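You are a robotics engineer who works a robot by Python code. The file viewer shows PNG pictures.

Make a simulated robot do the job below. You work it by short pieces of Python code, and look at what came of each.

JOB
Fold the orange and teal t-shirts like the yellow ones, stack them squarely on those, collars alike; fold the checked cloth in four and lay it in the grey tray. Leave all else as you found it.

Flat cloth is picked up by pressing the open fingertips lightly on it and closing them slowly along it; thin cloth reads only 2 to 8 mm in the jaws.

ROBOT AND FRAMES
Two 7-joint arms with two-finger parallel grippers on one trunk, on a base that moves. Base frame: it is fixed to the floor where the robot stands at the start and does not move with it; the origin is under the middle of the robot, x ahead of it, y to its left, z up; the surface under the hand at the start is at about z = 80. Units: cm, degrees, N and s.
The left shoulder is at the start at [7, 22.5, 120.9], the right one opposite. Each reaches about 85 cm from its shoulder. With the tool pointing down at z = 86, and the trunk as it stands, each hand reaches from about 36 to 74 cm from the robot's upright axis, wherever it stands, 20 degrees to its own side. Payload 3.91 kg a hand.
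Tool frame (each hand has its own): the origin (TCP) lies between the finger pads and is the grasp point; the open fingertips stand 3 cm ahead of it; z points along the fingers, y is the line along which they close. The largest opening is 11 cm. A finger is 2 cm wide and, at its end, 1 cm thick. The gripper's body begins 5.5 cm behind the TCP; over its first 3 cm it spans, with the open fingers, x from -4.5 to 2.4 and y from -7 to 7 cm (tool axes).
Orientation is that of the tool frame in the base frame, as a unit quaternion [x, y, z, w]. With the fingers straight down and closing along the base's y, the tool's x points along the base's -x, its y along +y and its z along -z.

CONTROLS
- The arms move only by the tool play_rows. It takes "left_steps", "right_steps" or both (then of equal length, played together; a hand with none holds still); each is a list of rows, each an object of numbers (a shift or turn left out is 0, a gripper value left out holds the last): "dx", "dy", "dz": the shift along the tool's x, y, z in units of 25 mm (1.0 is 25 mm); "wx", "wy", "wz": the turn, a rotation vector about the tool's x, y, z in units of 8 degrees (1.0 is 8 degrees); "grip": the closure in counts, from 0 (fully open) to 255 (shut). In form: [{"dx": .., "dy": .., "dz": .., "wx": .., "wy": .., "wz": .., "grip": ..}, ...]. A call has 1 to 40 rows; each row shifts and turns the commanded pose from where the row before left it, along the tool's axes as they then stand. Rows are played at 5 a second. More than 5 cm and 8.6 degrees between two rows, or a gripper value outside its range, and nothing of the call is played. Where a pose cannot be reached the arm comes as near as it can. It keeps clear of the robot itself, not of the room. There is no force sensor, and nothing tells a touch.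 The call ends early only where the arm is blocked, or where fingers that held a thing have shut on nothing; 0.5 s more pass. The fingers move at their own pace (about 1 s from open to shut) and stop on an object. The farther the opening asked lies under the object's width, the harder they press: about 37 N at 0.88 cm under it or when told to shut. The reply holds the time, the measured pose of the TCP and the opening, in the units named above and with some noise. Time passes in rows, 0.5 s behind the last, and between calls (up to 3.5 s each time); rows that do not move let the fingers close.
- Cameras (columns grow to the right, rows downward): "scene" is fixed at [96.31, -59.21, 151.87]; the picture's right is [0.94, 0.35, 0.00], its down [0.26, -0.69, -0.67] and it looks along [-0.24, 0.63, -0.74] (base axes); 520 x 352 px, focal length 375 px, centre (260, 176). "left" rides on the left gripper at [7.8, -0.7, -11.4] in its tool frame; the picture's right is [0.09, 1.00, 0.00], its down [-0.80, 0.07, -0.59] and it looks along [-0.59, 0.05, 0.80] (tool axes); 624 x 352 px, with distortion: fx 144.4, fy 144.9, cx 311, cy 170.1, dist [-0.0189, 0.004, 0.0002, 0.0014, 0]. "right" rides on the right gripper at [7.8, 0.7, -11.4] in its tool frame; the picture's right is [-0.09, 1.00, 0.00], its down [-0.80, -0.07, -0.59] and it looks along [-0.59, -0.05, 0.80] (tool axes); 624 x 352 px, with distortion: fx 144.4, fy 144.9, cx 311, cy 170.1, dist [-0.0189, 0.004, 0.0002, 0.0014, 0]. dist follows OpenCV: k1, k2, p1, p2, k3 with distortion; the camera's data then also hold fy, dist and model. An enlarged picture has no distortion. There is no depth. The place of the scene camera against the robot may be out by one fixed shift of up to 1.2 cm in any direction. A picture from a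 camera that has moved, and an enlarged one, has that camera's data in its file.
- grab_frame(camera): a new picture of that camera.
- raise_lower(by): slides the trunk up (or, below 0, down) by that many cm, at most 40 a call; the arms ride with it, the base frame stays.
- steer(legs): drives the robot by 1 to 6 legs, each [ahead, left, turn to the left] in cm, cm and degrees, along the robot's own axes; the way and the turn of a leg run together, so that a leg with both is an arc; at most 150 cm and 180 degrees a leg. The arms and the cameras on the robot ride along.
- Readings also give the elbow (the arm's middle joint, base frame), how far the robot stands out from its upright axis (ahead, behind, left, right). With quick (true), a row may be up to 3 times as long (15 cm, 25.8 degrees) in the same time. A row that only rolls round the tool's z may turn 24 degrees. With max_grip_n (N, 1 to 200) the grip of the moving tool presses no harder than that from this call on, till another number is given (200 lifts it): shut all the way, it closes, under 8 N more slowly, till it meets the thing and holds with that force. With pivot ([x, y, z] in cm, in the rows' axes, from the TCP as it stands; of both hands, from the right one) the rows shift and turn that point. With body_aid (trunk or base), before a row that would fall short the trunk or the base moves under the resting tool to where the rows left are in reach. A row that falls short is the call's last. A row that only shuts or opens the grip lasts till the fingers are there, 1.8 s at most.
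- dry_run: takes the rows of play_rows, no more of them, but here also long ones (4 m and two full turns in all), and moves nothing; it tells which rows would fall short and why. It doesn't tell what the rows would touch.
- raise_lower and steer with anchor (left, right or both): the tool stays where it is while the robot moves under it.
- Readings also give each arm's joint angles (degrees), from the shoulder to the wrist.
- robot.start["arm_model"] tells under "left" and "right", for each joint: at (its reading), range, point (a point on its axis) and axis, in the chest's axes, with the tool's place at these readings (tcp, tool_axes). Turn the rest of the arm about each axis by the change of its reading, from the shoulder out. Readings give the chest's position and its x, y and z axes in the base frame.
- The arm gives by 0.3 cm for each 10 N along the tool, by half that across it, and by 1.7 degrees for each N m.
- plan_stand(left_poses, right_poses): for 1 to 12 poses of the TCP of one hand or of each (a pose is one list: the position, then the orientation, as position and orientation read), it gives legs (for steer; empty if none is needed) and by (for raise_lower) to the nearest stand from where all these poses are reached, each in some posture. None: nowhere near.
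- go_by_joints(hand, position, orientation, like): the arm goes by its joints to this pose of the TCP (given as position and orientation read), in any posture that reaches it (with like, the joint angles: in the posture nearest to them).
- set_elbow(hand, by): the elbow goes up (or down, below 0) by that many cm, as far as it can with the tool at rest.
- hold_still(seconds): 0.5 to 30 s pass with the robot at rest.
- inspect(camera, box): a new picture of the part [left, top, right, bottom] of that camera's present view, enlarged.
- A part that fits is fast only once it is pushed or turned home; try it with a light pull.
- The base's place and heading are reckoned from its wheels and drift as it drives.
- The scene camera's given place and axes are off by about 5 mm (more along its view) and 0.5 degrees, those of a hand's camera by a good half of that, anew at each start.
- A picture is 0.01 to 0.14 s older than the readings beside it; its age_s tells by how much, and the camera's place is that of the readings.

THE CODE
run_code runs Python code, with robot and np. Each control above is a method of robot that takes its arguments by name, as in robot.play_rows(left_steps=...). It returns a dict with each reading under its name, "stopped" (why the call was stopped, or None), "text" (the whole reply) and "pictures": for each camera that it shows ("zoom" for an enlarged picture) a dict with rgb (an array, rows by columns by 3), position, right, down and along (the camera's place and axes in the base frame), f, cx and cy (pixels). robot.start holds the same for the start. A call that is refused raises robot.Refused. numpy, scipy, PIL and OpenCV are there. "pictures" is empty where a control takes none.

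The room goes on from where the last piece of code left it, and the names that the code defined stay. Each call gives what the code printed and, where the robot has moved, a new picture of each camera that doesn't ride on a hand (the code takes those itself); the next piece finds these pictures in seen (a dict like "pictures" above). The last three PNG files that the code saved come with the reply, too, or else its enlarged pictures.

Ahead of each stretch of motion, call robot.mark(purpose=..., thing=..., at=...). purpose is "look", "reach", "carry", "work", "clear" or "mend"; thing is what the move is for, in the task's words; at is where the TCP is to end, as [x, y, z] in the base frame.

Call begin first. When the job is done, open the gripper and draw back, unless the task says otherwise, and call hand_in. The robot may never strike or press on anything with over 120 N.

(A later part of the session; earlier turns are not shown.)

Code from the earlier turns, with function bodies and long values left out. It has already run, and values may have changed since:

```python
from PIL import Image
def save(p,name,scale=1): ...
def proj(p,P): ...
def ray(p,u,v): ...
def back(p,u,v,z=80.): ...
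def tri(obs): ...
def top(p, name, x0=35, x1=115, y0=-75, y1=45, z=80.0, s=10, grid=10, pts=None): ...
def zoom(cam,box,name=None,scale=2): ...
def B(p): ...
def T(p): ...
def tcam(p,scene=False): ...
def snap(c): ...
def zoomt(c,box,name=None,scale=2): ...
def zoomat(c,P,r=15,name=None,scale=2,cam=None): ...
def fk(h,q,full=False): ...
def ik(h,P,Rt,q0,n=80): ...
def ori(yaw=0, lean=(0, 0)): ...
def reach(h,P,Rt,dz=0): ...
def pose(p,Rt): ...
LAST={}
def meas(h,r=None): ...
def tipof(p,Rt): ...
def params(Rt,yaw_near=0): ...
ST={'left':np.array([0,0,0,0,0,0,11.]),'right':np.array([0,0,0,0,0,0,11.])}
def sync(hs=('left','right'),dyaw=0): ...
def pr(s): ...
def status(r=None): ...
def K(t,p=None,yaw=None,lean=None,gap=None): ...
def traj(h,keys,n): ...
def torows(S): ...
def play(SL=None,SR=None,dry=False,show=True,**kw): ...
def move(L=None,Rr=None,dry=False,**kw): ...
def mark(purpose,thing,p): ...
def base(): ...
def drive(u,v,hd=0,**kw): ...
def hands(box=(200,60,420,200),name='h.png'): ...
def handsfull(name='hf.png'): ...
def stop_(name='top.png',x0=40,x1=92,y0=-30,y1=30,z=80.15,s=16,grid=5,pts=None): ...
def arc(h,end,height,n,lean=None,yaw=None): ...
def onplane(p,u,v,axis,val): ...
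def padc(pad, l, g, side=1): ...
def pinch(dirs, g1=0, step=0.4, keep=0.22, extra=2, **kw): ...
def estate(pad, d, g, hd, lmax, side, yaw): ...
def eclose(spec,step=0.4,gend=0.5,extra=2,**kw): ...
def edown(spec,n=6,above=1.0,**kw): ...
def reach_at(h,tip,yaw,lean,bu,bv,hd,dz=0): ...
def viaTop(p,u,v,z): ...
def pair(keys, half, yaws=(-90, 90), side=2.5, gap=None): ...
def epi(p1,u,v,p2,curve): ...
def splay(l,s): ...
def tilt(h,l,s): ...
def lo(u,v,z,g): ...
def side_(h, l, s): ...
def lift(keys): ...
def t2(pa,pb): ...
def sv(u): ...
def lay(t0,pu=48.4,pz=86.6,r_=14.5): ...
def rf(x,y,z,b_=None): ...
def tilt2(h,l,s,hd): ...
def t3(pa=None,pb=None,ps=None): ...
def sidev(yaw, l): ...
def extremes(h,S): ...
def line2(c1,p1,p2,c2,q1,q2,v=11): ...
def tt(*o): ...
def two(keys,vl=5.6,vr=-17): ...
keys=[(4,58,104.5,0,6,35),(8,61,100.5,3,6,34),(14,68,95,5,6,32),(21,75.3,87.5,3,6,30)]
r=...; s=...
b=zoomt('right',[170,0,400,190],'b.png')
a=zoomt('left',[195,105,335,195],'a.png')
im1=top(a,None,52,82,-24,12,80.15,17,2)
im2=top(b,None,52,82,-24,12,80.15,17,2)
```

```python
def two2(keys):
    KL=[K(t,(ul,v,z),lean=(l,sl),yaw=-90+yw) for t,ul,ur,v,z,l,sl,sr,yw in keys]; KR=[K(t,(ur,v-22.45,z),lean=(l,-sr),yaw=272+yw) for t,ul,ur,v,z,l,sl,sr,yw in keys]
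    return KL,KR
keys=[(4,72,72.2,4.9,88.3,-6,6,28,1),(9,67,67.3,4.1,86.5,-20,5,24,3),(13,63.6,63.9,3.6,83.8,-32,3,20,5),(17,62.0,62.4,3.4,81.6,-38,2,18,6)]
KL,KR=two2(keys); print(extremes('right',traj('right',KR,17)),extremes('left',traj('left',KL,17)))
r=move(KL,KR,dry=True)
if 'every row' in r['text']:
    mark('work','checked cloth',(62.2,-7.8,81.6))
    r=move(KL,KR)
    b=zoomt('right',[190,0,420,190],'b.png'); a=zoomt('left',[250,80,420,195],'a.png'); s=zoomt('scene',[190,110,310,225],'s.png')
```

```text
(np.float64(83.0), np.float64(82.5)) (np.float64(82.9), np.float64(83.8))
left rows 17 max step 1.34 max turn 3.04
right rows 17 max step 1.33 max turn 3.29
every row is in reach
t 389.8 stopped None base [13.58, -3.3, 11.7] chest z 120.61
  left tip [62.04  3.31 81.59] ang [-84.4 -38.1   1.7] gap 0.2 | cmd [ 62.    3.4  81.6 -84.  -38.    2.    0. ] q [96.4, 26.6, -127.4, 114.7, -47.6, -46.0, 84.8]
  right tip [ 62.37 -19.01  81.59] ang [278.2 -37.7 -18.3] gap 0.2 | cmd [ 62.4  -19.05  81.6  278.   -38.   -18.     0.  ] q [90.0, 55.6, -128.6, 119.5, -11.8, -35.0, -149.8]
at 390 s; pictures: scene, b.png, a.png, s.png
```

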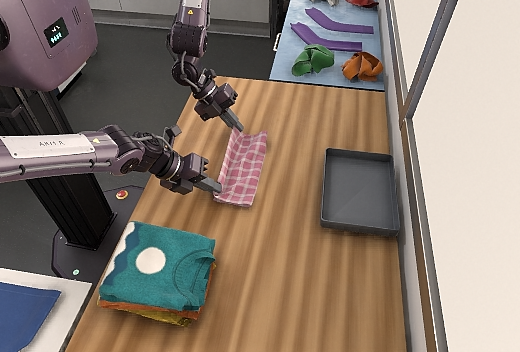

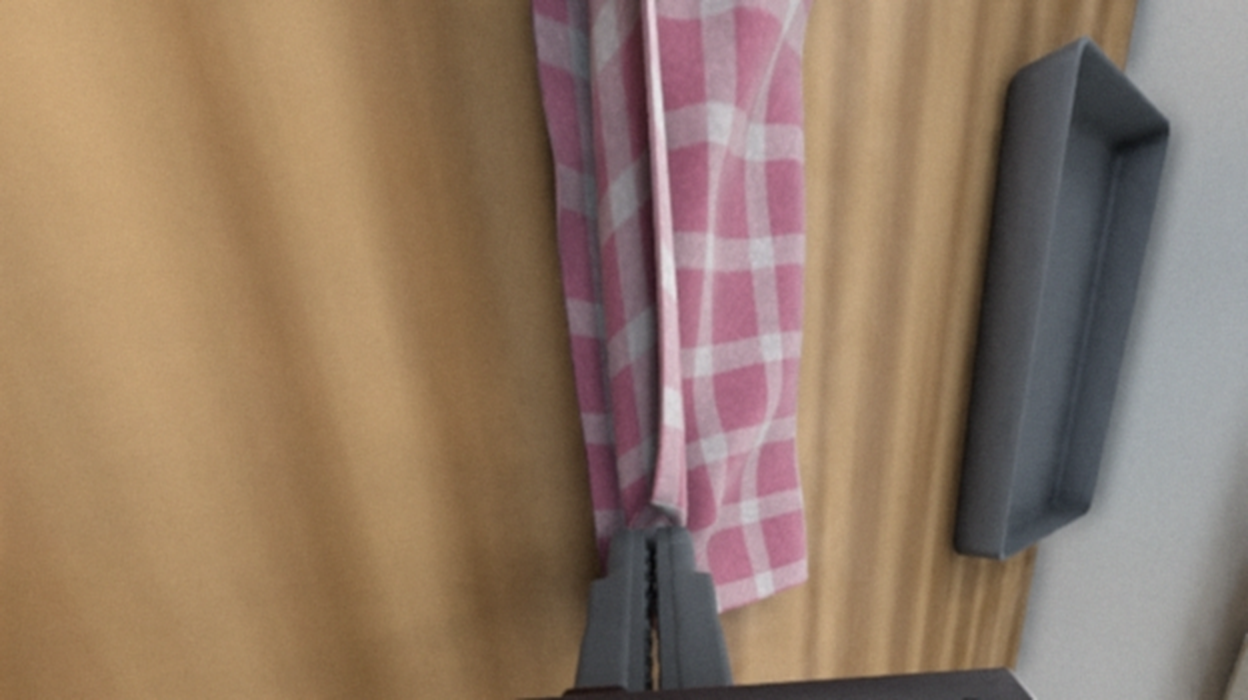

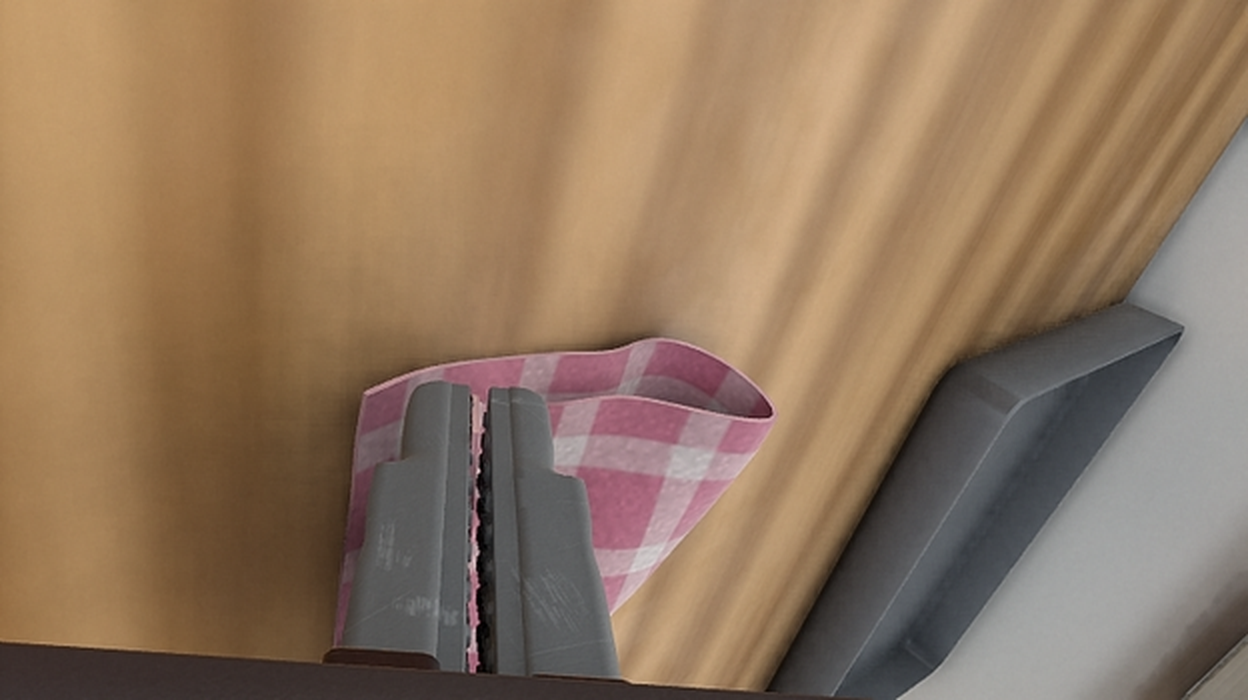

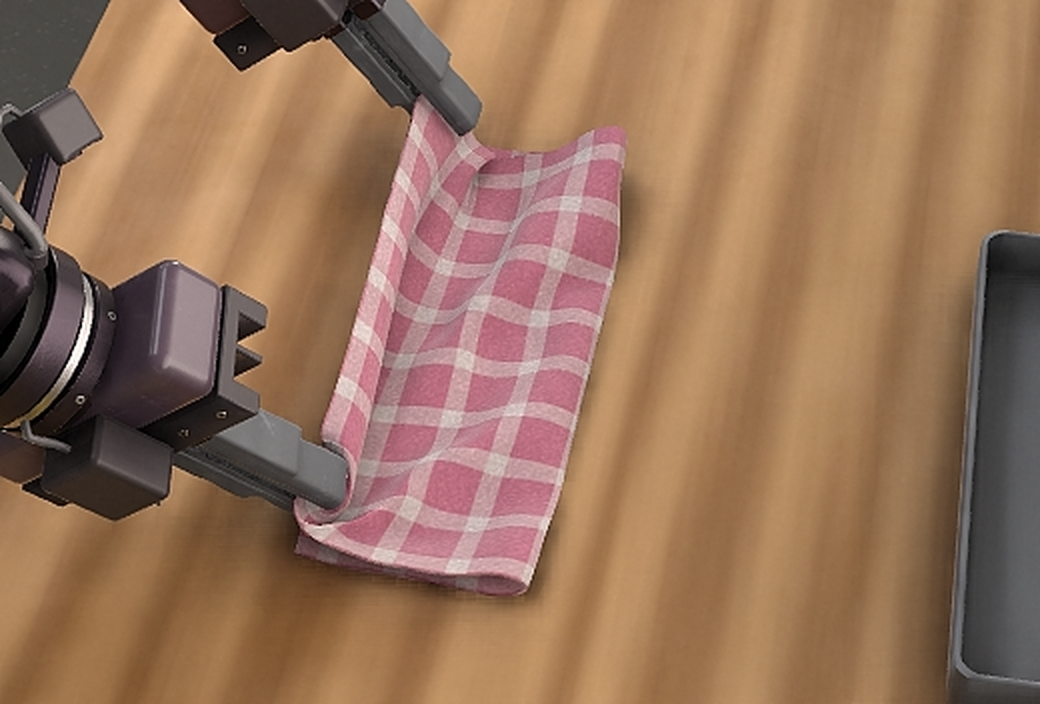

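```python
b2=zoomt('right',[250,60,370,180],'b.png'); s=zoomt('scene',[208,160,266,214],'s.png')
print('near edge from right cam',[np.round(back(b,x/2,y/2,80.25),1).tolist() for x,y in((535,20),(556,190),(568,320),(583,430),(598,550))])
print('L corner',back(a,363/2,395/2,80.5))
stop_('top.png',54,80,-26,10,81,26,2);
```

```text
near edge from right cam [[60.9, -6.2, 80.2], [61.1, -9.4, 80.2], [61.1, -12.3, 80.2], [61.3, -15.2, 80.2], [61.4, -18.8, 80.2]]
L corner [60.20062565  3.81344934 80.5       ]
at 390 s; pictures: b.png, s.png, top.png
```

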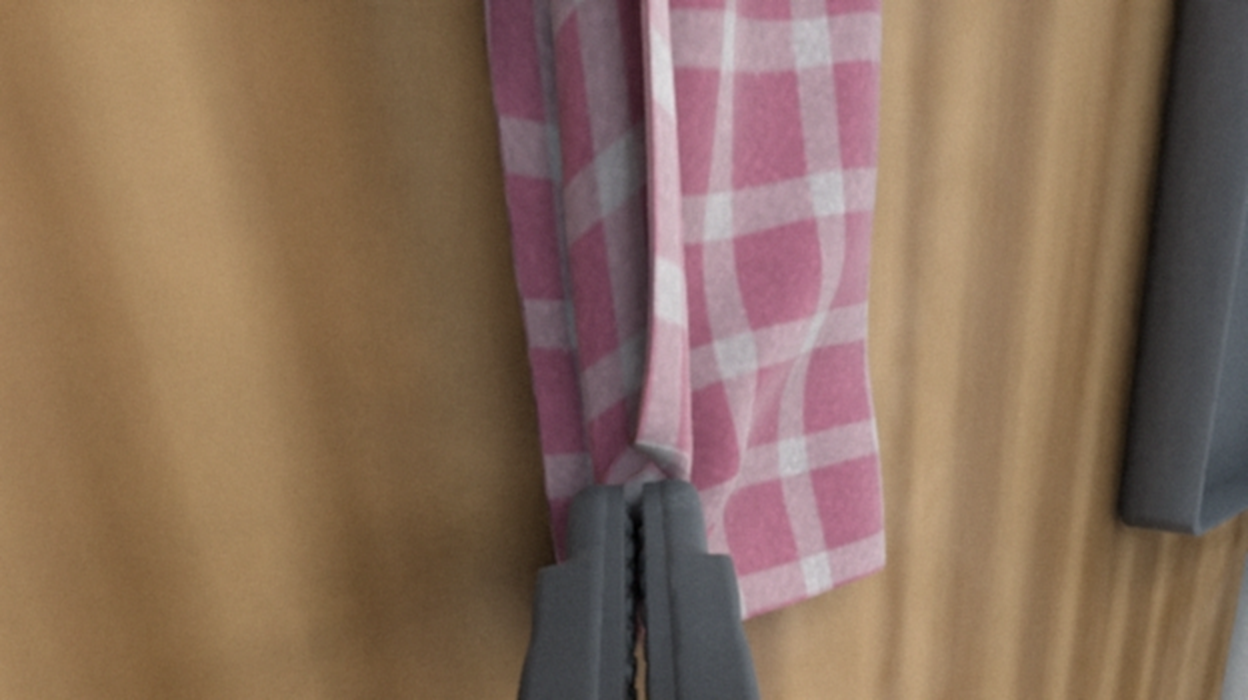

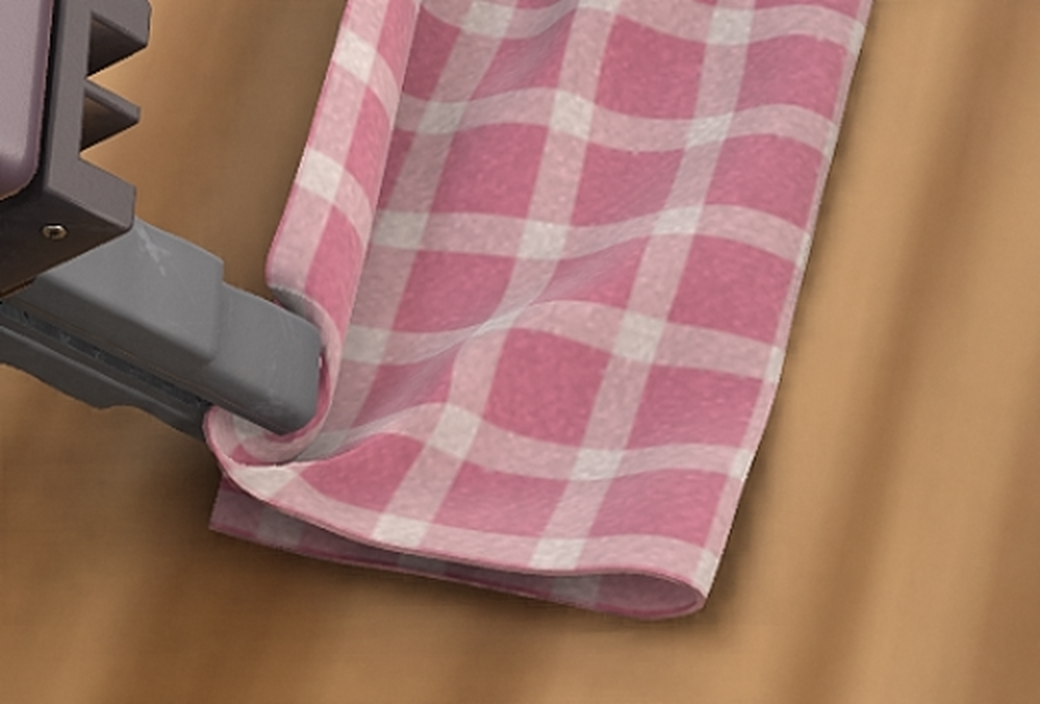

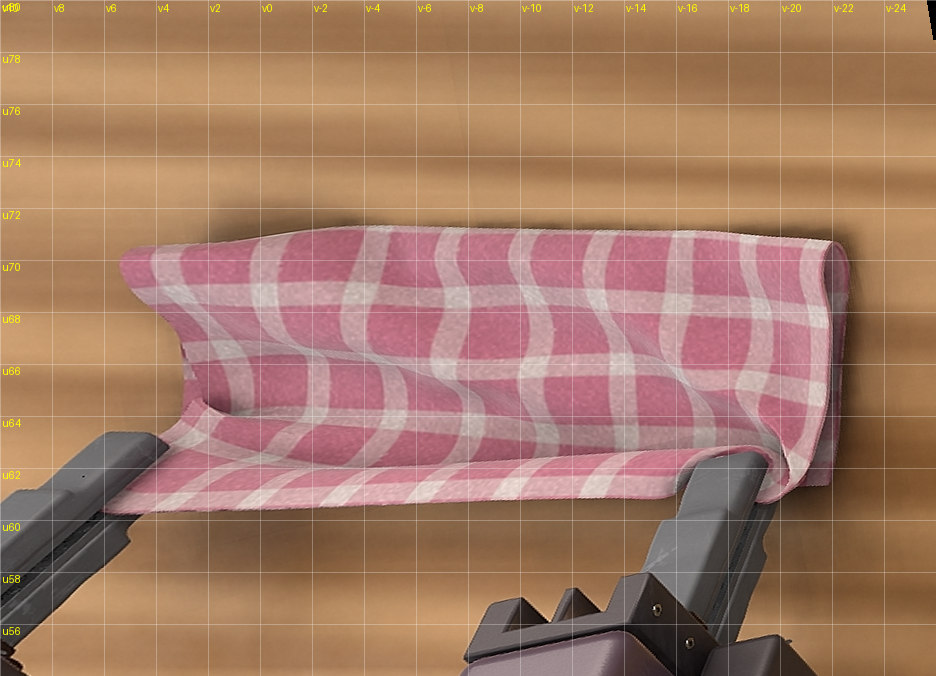

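```python
KL=[K(4,(64.6,3.9,85.2),lean=(-28,2)),K(8,(68.6,4.4,86.6),lean=(-20,2)),K(12,(66.8,4.4,84.3),lean=(-30,0)),K(15,(65.1,4.4,81.8),lean=(-40,-2),yaw=-86)]
KR=[K(4,(65.2,-18.4,85.2),lean=(-28,-18)),K(8,(70.2,-17.8,86.6),lean=(-20,-18)),K(12,(68.3,-17.6,84.3),lean=(-30,-17)),K(15,(66.6,-17.6,81.8),lean=(-40,-16))]
r=move(KL,KR,dry=True)
if 'every row' in r['text']:
    mark('mend','checked cloth',(65.8,-6.6,81.8))
    r=move(KL,KR)
    a=zoomt('left',[250,80,420,195],'a.png'); s=zoomt('scene',[208,160,276,214],'s.png'); stop_('top.png',54,80,-26,10,81,26,2);
```

```text
left rows 15 max step 1.6 max turn 3.41
right rows 15 max step 1.83 max turn 3.33
every row is in reach
t 393.2 stopped None base [13.58, -3.3, 11.7] chest z 120.68
  left tip [65.11  4.4  81.79] ang [-86.3 -39.8  -1.9] gap 0.2 | cmd [ 65.1   4.4  81.8 -86.  -40.   -2.    0. ] q [97.1, 24.0, -128.1, 109.6, -49.2, -44.8, 82.7]
  right tip [ 66.62 -17.65  81.76] ang [278.1 -39.9 -16. ] gap 0.2 | cmd [ 66.6 -17.6  81.8 278.  -40.  -16.    0. ] q [90.4, 47.7, -126.7, 112.6, -14.9, -35.9, -144.8]
at 393 s; pictures: scene, a.png, s.png, top.png
```

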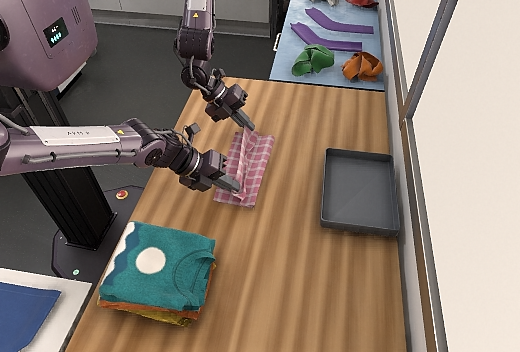

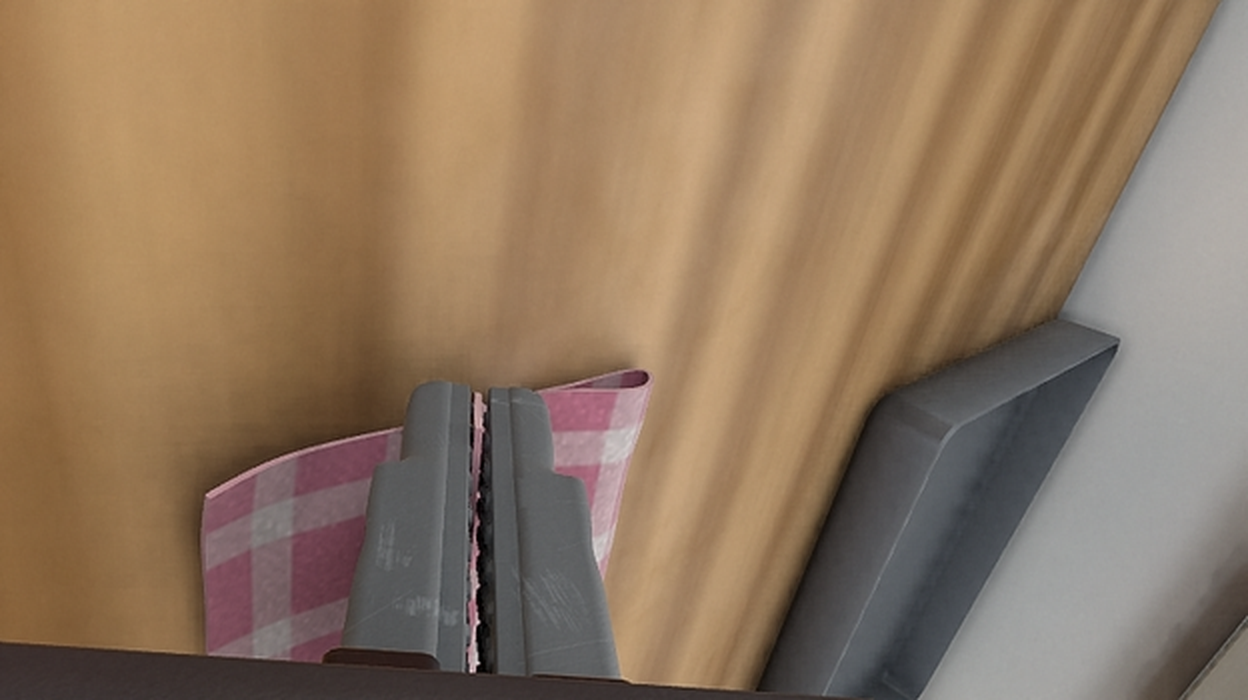

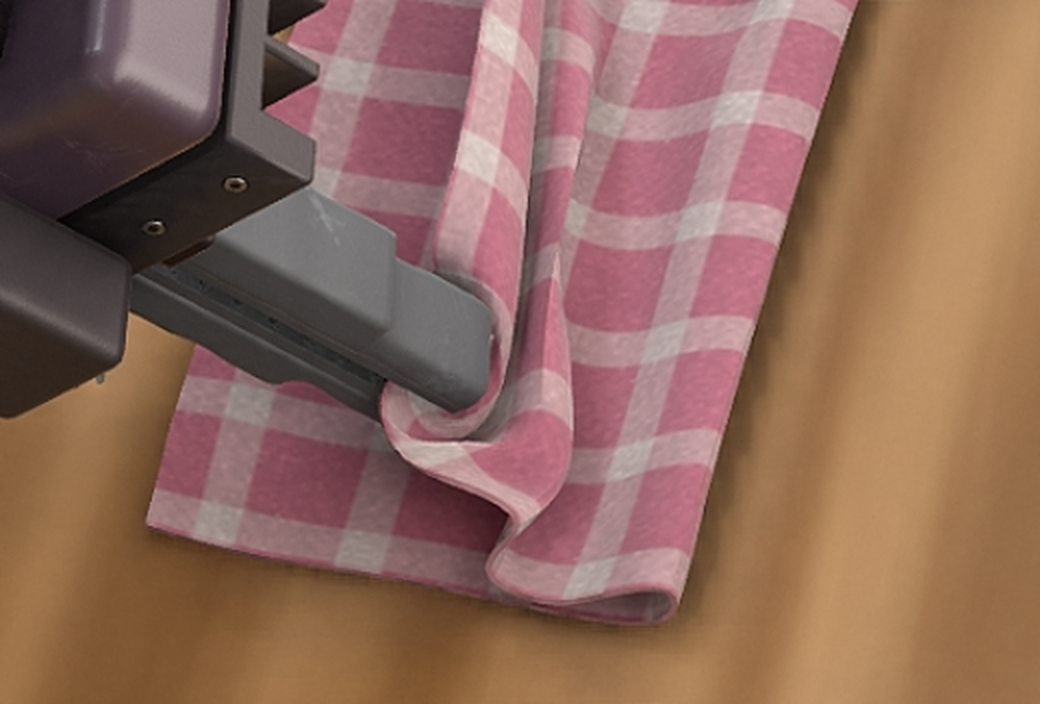

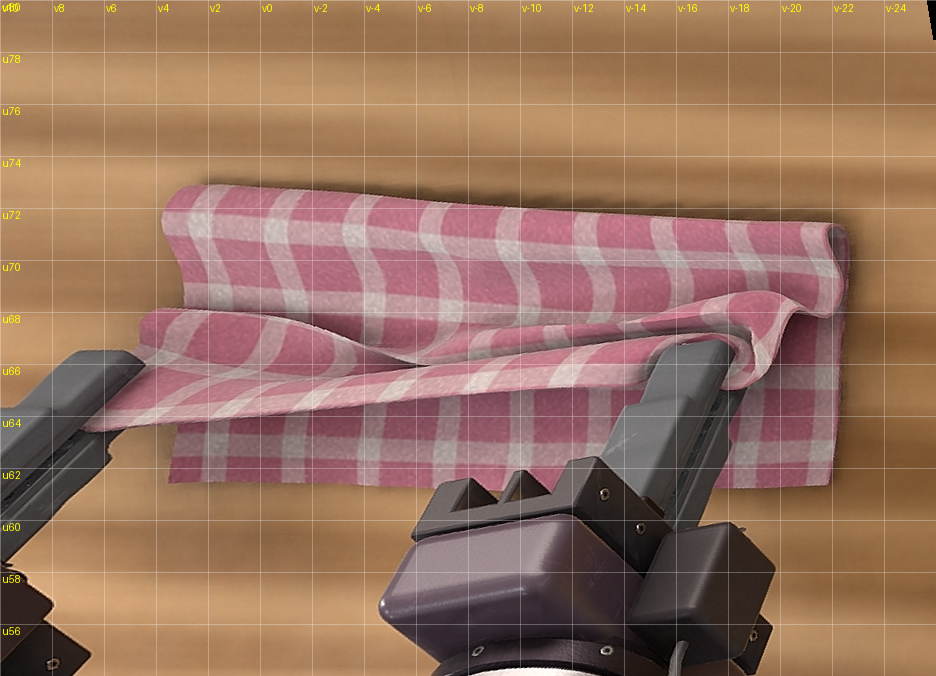

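```python
KL=[K(4,(67.3,4.4,87.0),lean=(-24,0)),K(8,(72.5,4.3,89.2),lean=(-8,1),yaw=-89),K(13,(77.3,4.2,87.3),lean=(2,2))]
KR=[K(4,(68.4,-17.7,87.0),lean=(-24,-22)),K(8,(73,-17.8,89.2),lean=(-8,-28),yaw=273),K(13,(77.3,-17.9,87.0),lean=(2,-32))]
r=move(KL,KR,dry=True)
if 'every row' in r['text']:
    mark('mend','checked cloth',(77.3,-6.8,87.2))
    r=move(KL,KR)
    b=zoomt('right',[170,0,400,190],'b.png'); a=zoomt('left',[195,105,335,195],'a.png')
    im1=top(a,None,54,84,-24,10,80.15,18,2); im2=top(b,None,54,84,-24,10,80.15,18,2)
    Image.fromarray(np.hstack([np.array(im1),np.array(im2)])).save('top.png')
```

```text
left rows 13 max step 2.05 max turn 4.04
right rows 13 max step 1.97 max turn 4.42
every row is in reach
t 396.9 stopped None base [13.58, -3.3, 11.7] chest z 120.64
  left tip [77.58  4.06 87.3 ] ang [-88.9   1.6   1.8] gap 0.2 | cmd [ 77.3   4.2  87.3 -89.    2.    2.    0. ] q [94.7, -5.6, -133.1, 29.2, -69.6, 42.1, 41.0]
  right tip [ 77.27 -17.92  86.95] ang [273.2   2.  -32.2] gap 0.2 | cmd [ 77.3 -17.9  87.  273.    2.  -32.    0. ] q [93.4, 22.1, -120.5, 50.0, -46.7, 47.6, -139.0]
at 397 s; pictures: scene, b.png, a.png, top.png
```

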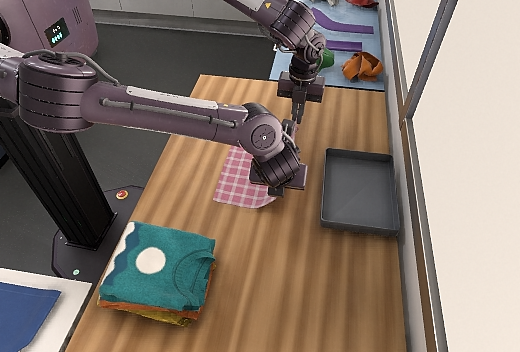

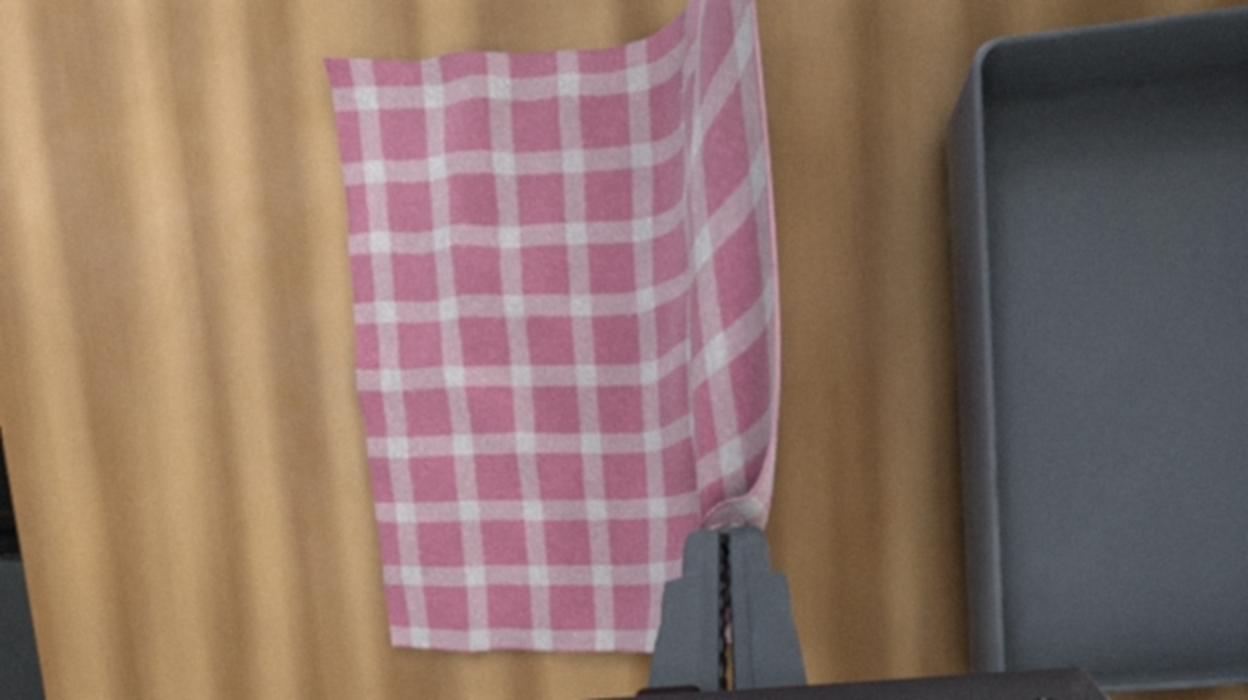

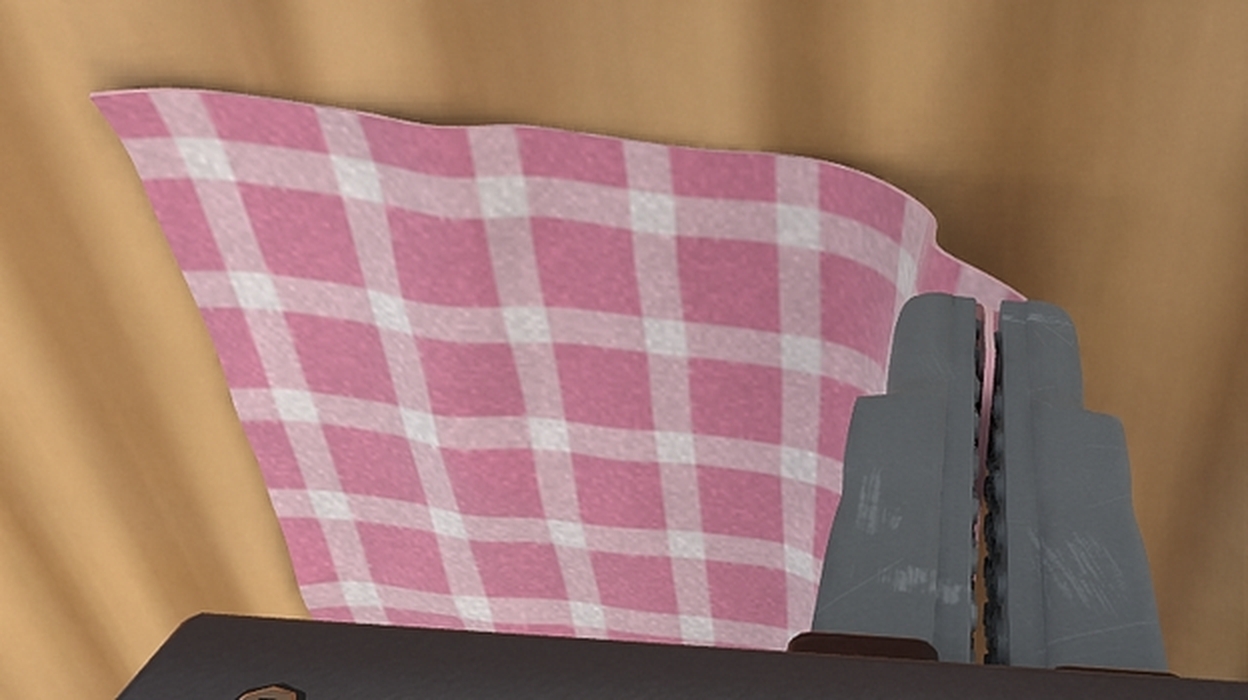

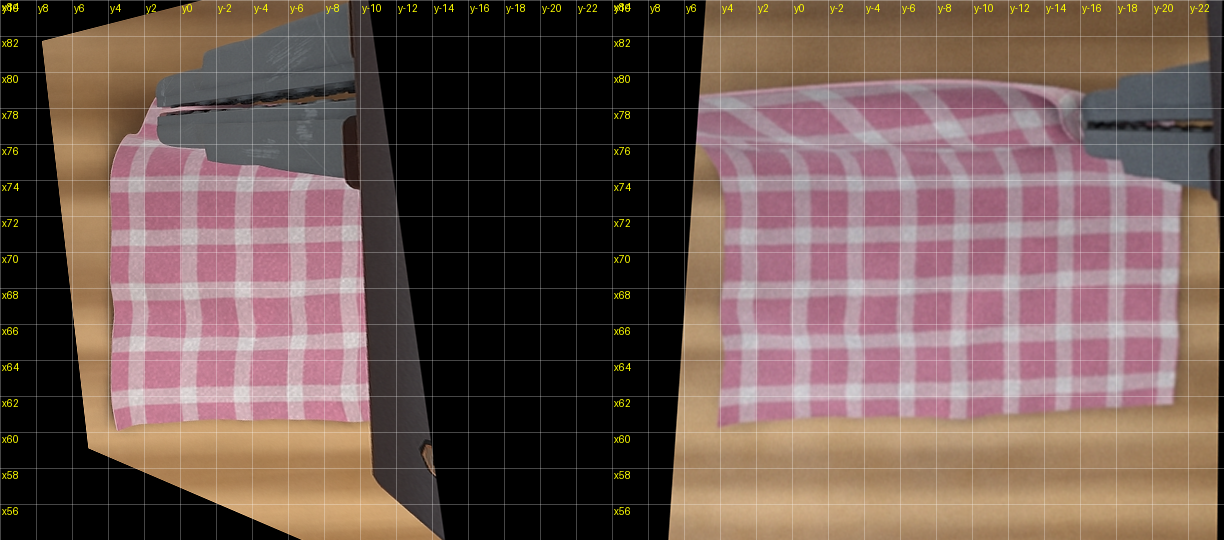

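```python
KL=[K(4,(73.3,4.2,88.6),lean=(-8,4)),K(8,(69,4.1,87.2),lean=(-20,5)),K(12,(66.2,4.0,84.4),lean=(-32,6)),K(15,(65.1,4.0,81.9),lean=(-42,6),yaw=-88)]
KR=[K(4,(74,-17.9,88.2),lean=(-8,-29)),K(8,(70.2,-18,86.8),lean=(-20,-25)),K(12,(67.8,-18,84.3),lean=(-32,-21)),K(15,(66.9,-18,81.9),lean=(-40,-17),yaw=276)]
r=move(KL,KR,dry=True)
if 'every row' in r['text']:
    mark('work','checked cloth',(66,-7,81.9))
    r=move(KL,KR)
    a=zoomt('left',[250,80,420,195],'a.png'); s=zoomt('scene',[208,160,276,214],'s.png'); stop_('top.png',54,80,-26,10,81,26,2);
```

```text
left rows 15 max step 1.51 max turn 3.33
right rows 15 max step 1.28 max turn 3.18
every row is in reach
t 400.4 stopped None base [13.58, -3.3, 11.7] chest z 120.73
  left tip [65.03  3.94 81.87] ang [-88.  -41.9   6. ] gap 0.2 | cmd [ 65.1   4.   81.9 -88.  -42.    6.    0. ] q [89.4, 37.2, -122.6, 113.1, -32.4, -49.0, 59.2]
  right tip [ 66.79 -17.99  81.94] ang [276.2 -39.9 -17.2] gap 0.2 | cmd [ 66.9 -18.   81.9 276.  -40.  -17.    0. ] q [87.1, 50.6, -122.8, 112.4, -14.6, -34.6, -146.5]
at 400 s; pictures: scene, a.png, s.png, top.png
```

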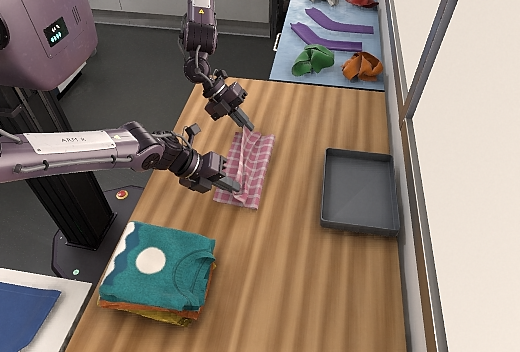

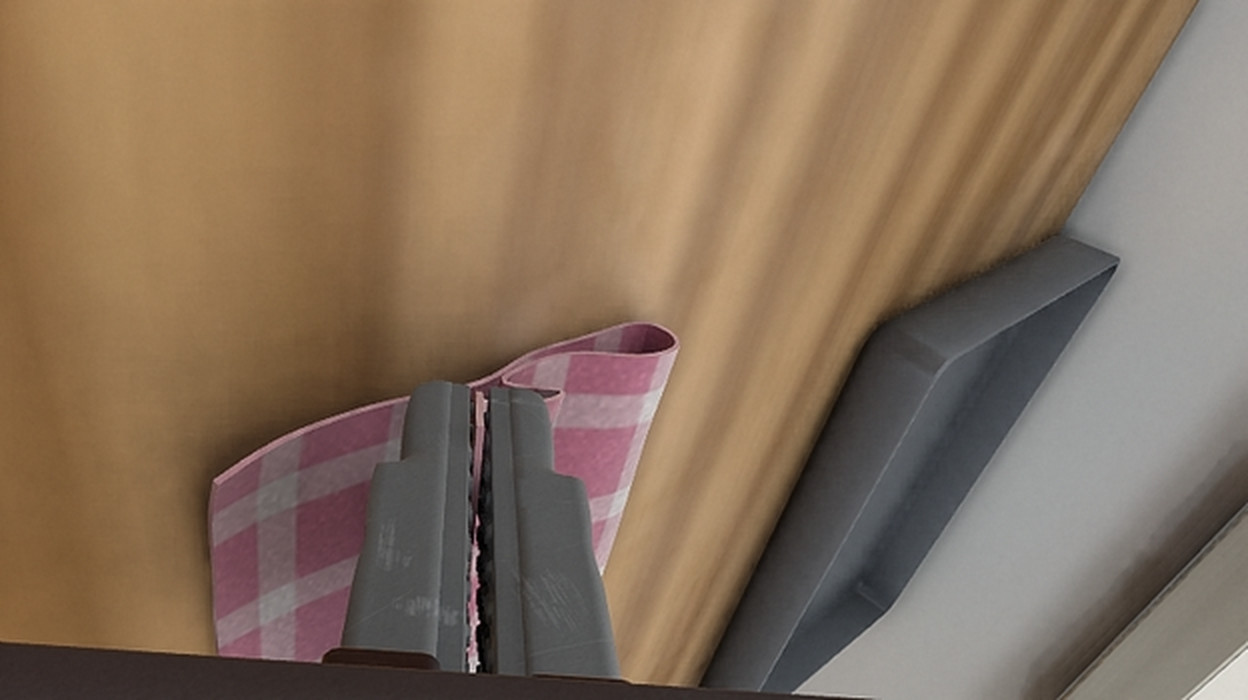

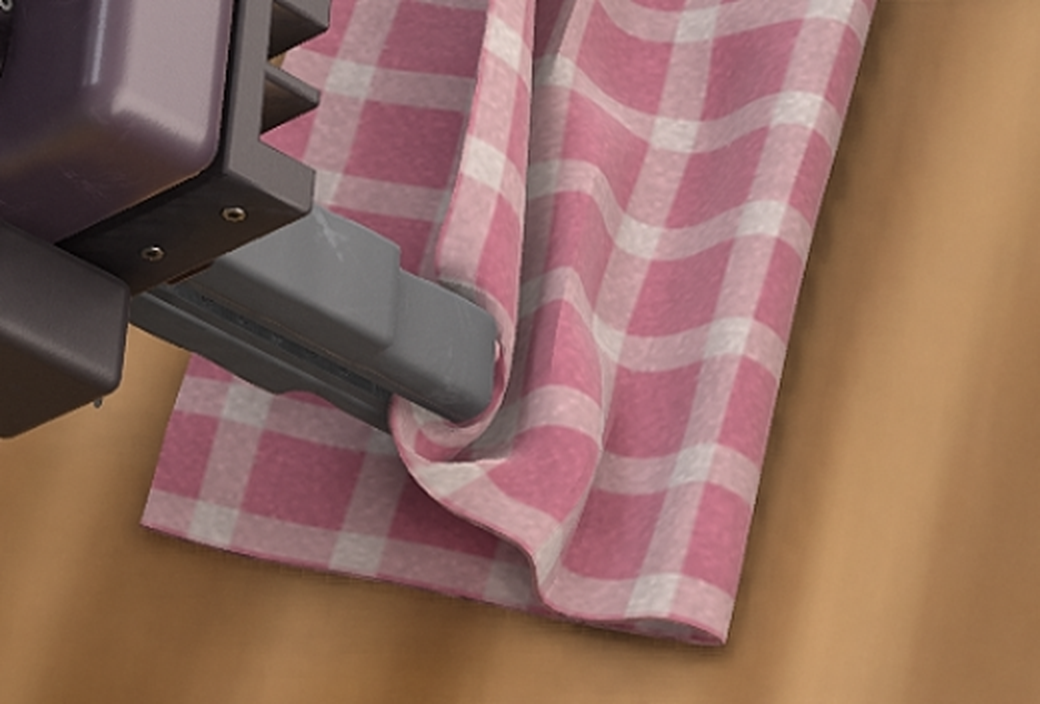

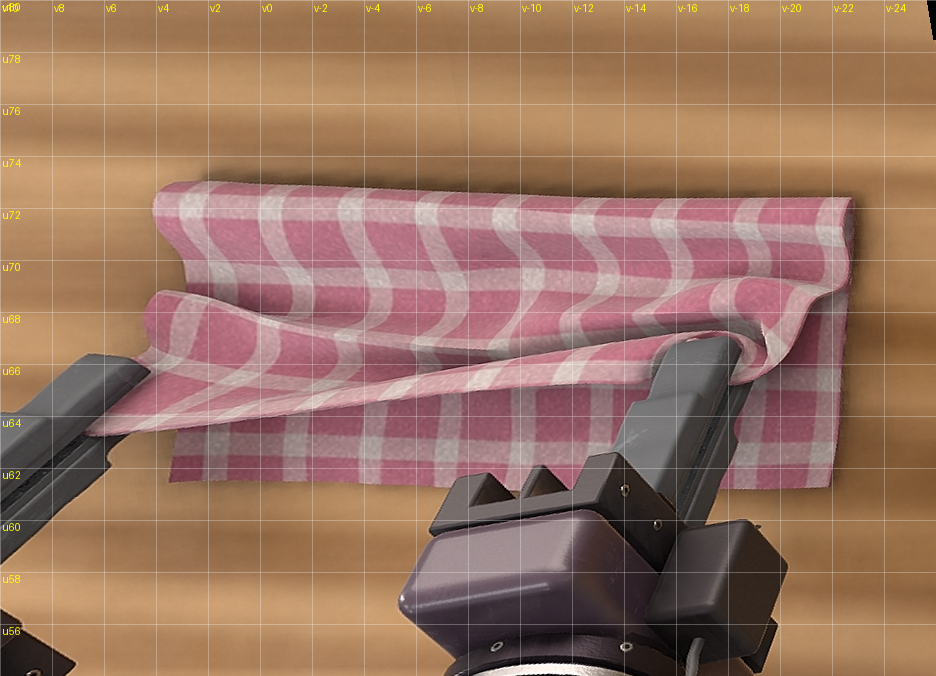

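```python
KL=[K(5,(62.6,3.6,81.8),lean=(-45,6))]
KR=[K(5,(64.6,-18.7,81.8),lean=(-44,-12))]
print(extremes('right',traj('right',KR,5)),extremes('left',traj('left',KL,5)))
mark('work','checked cloth',(63.6,-7.5,81.8))
r=move(KL,KR)
stop_('a.png',54,80,-26,10,81,26,2);
mark('clear','checked cloth',(58,-19.5,84))
KR=[K(1,ST['right'][:3],gap=0.8),K(3,(64.3,-18.8,82.0),gap=1.4),K(8,(60.3,-19.3,82.1),gap=1.4),K(11,(57.5,-19.5,84.5),gap=1.4)]
r=move(None,KR)
s=zoomt('scene',[200,160,268,214],'s.png'); stop_('top.png',54,80,-26,10,81,26,2);
```

```text
(np.float64(67.6), np.float64(82.3)) (np.float64(64.7), np.float64(82.6))
t 401.9 stopped None base [13.58, -3.3, 11.7] chest z 120.73
  left tip [62.59  3.54 81.77] ang [-88.2 -45.    5.9] gap 0.2 | cmd [ 62.6   3.6  81.8 -88.  -45.    6.    0. ] q [88.5, 37.4, -125.5, 117.4, -27.3, -56.6, 57.5]
  right tip [ 64.51 -18.59  81.82] ang [276.3 -43.9 -12.4] gap 0.2 | cmd [ 64.6 -18.7  81.8 276.  -44.  -12.    0. ] q [86.1, 50.9, -125.5, 117.4, -10.3, -45.6, -150.4]
t 405.5 stopped None base [13.58, -3.3, 11.7] chest z 120.76
  left tip [62.58  3.59 81.78] ang [-88.2 -44.9   5.9] gap 0.2 | cmd [ 62.6   3.6  81.8 -88.  -45.    6.    0. ] q [88.5, 37.4, -125.6, 117.4, -27.4, -56.6, 57.5]
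  right tip [ 57.57 -19.56  84.41] ang [276.2 -43.8 -12.3] gap 1.36 | cmd [ 57.5 -19.5  84.5 276.  -44.  -12.    1.4] q [89.2, 59.9, -131.7, 131.8, -4.7, -52.6, -157.2]
at 406 s; pictures: scene, a.png, s.png, top.png
```

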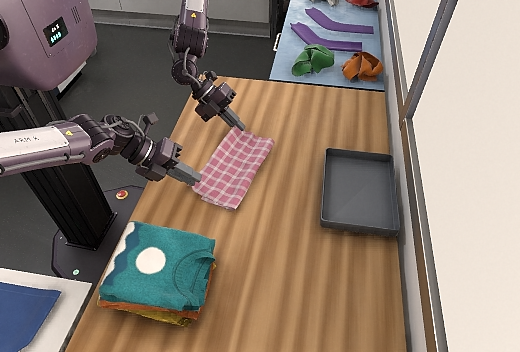

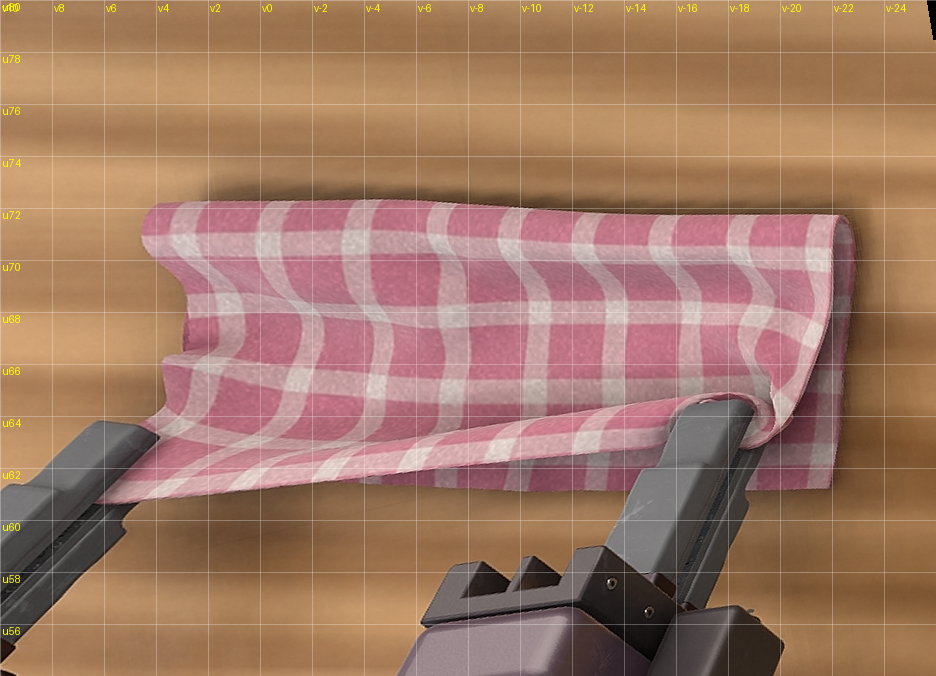

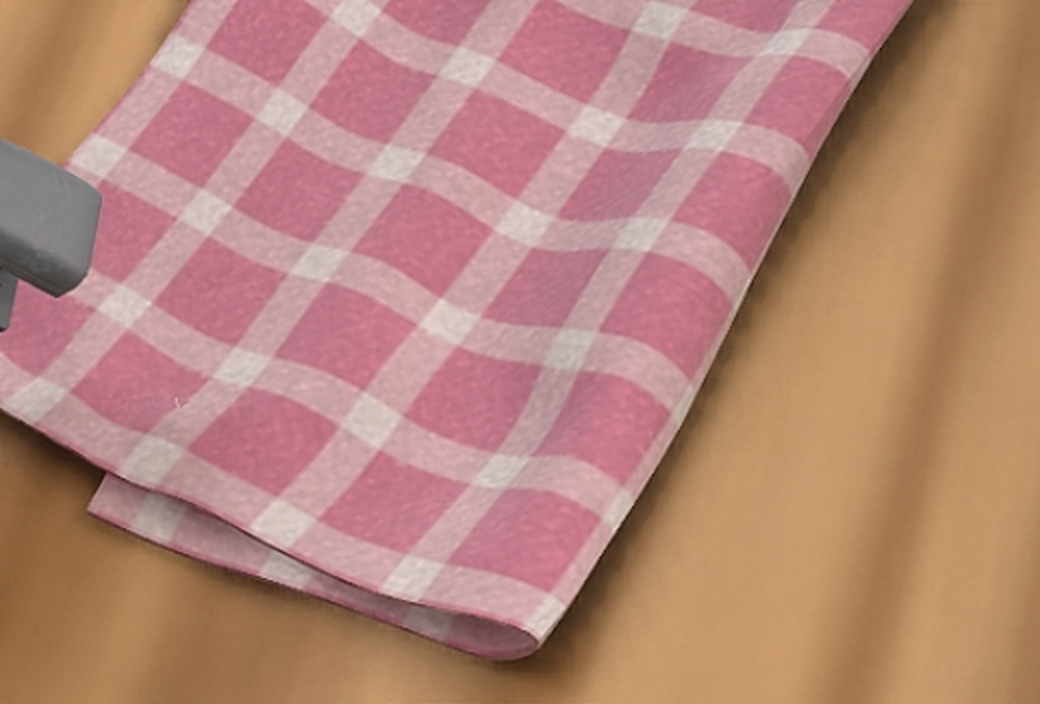

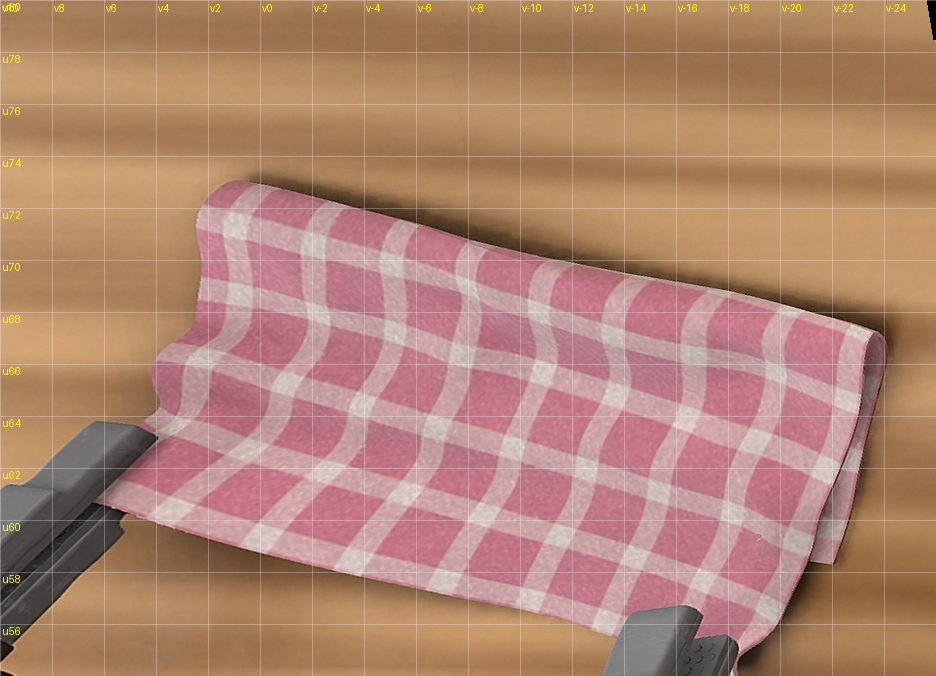

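```python
b=zoomt('right',[220,60,400,190],'b.png'); s=zoomt('scene',[175,160,243,214],'s.png'); stop_('top.png',48,76,-28,10,80.5,24,2);
```

```text
at 406 s; pictures: b.png, s.png, top.png
```

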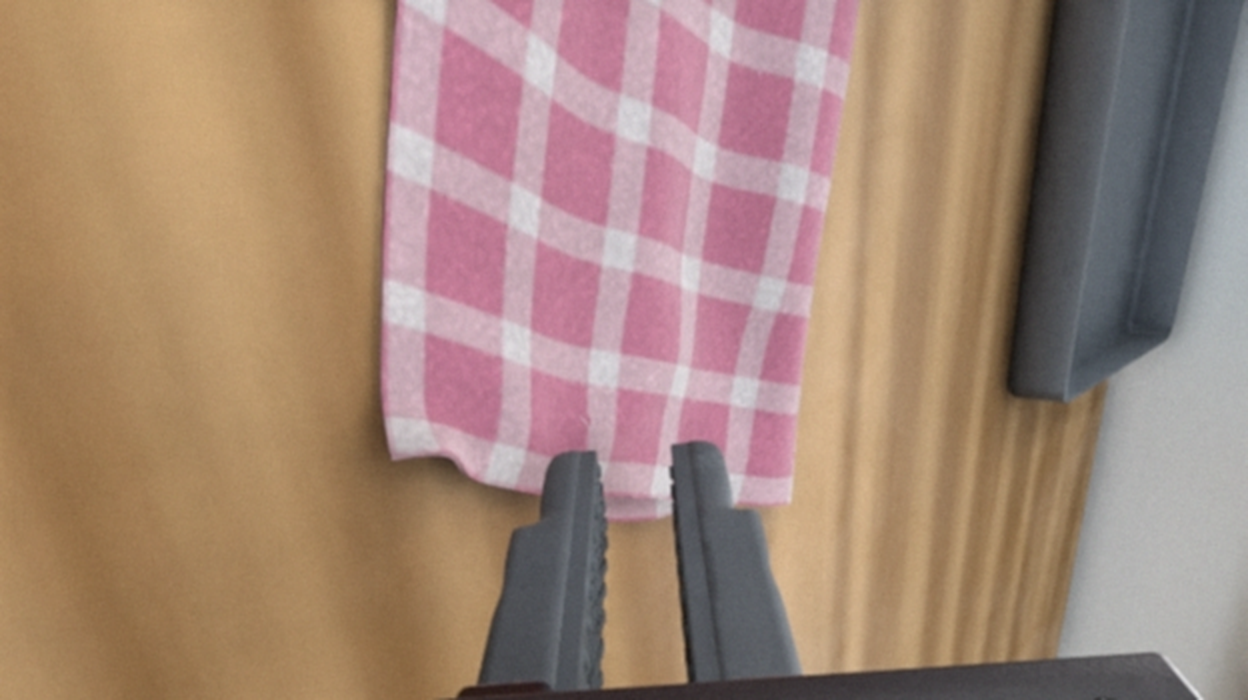

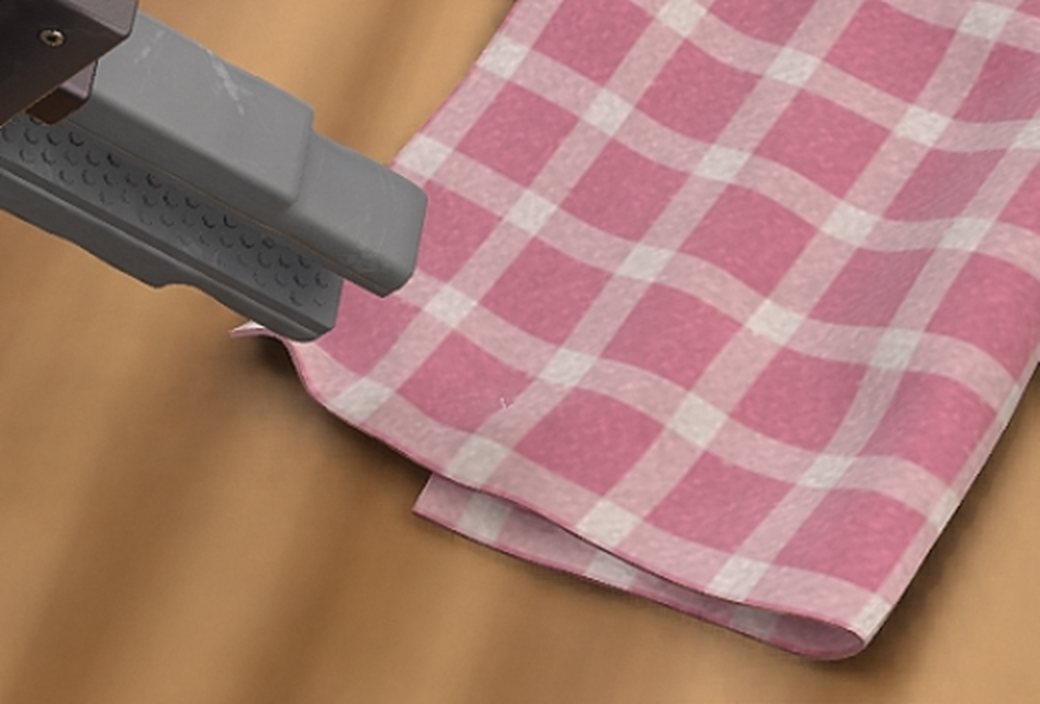

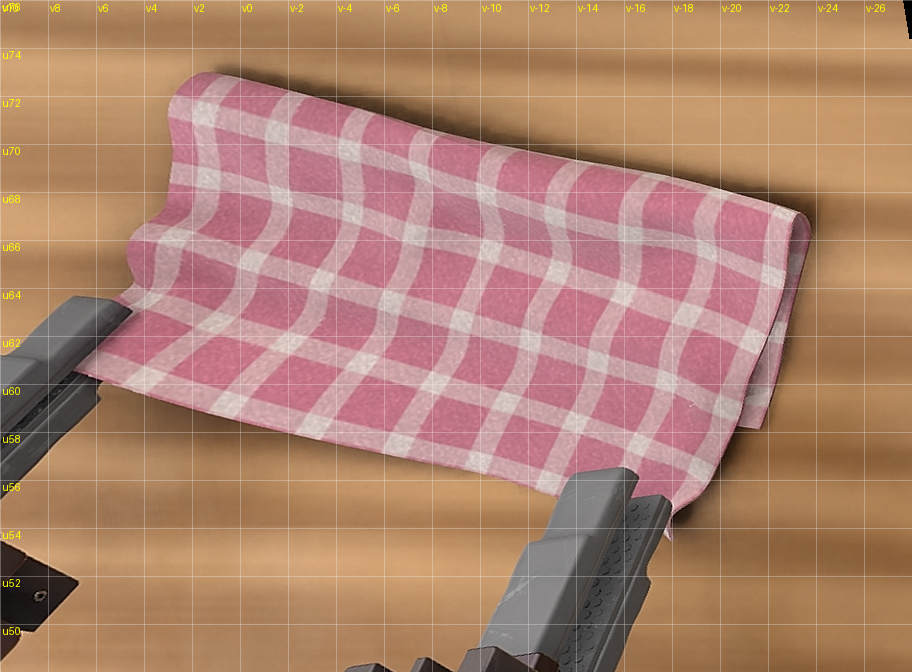

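```python
p_,Rt=meas('right'); tip=p_+3*Rt[:,2]; g=LAST['r']['right_finger_gap']
yy=Rt[:,1]*np.sign(Rt[0,1])
c1=tip+yy*g/2-Rt[:,0]; print(c1,2*proj(s,np.array([c1,tip-yy*g/2-Rt[:,0]])))
for n_,qb,qs in(('corner',(392,460),(232,333)),('edge1 kink',(455,460),(288,345)),('#8 edge',(507,467),(360,402)),('#8 1',(515,342),(450,308)),('hem2',(411,153),(420,158)),('#8 2',(523,210),(530,212)),('#7 1',(604,368),(566,367)),('apex',(792,502),(862,640))):
    print(n_,tt((b,*qb),(s,*qs)))
print('hem1',back(b,383/2,300/2,80.9),back(b,383/2,300/2,81.4))
```

```text
[ 58.2133297  -20.51883162  84.76612181] [[405.83903645 314.90226809]
 [360.43357505 344.00532239]]
corner (array([ 53.88, -18.57,  81.25]), [0.07, 0.07])
edge1 kink (array([ 55.14, -18.85,  81.51]), [0.11, 0.11])
#8 edge (array([ 56.73, -19.52,  80.98]), [0.17, 0.17])
#8 1 (array([ 57.63, -16.78,  80.71]), [0.1, 0.1])
hem2 (array([ 55.89, -12.96,  80.52]), [0.03, 0.03])
#8 2 (array([ 58.43, -14.03,  80.56]), [0.03, 0.03])
#7 1 (array([ 60.23, -17.79,  80.7 ]), [0.16, 0.16])
apex (array([ 67.44, -23.43,  81.33]), [0.42, 0.42])
hem1 [ 54.5685031  -15.50672172  80.9       ] [ 54.31653072 -15.4757171   81.4       ]
at 406 s; pictures: none, as the robot has not moved
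```

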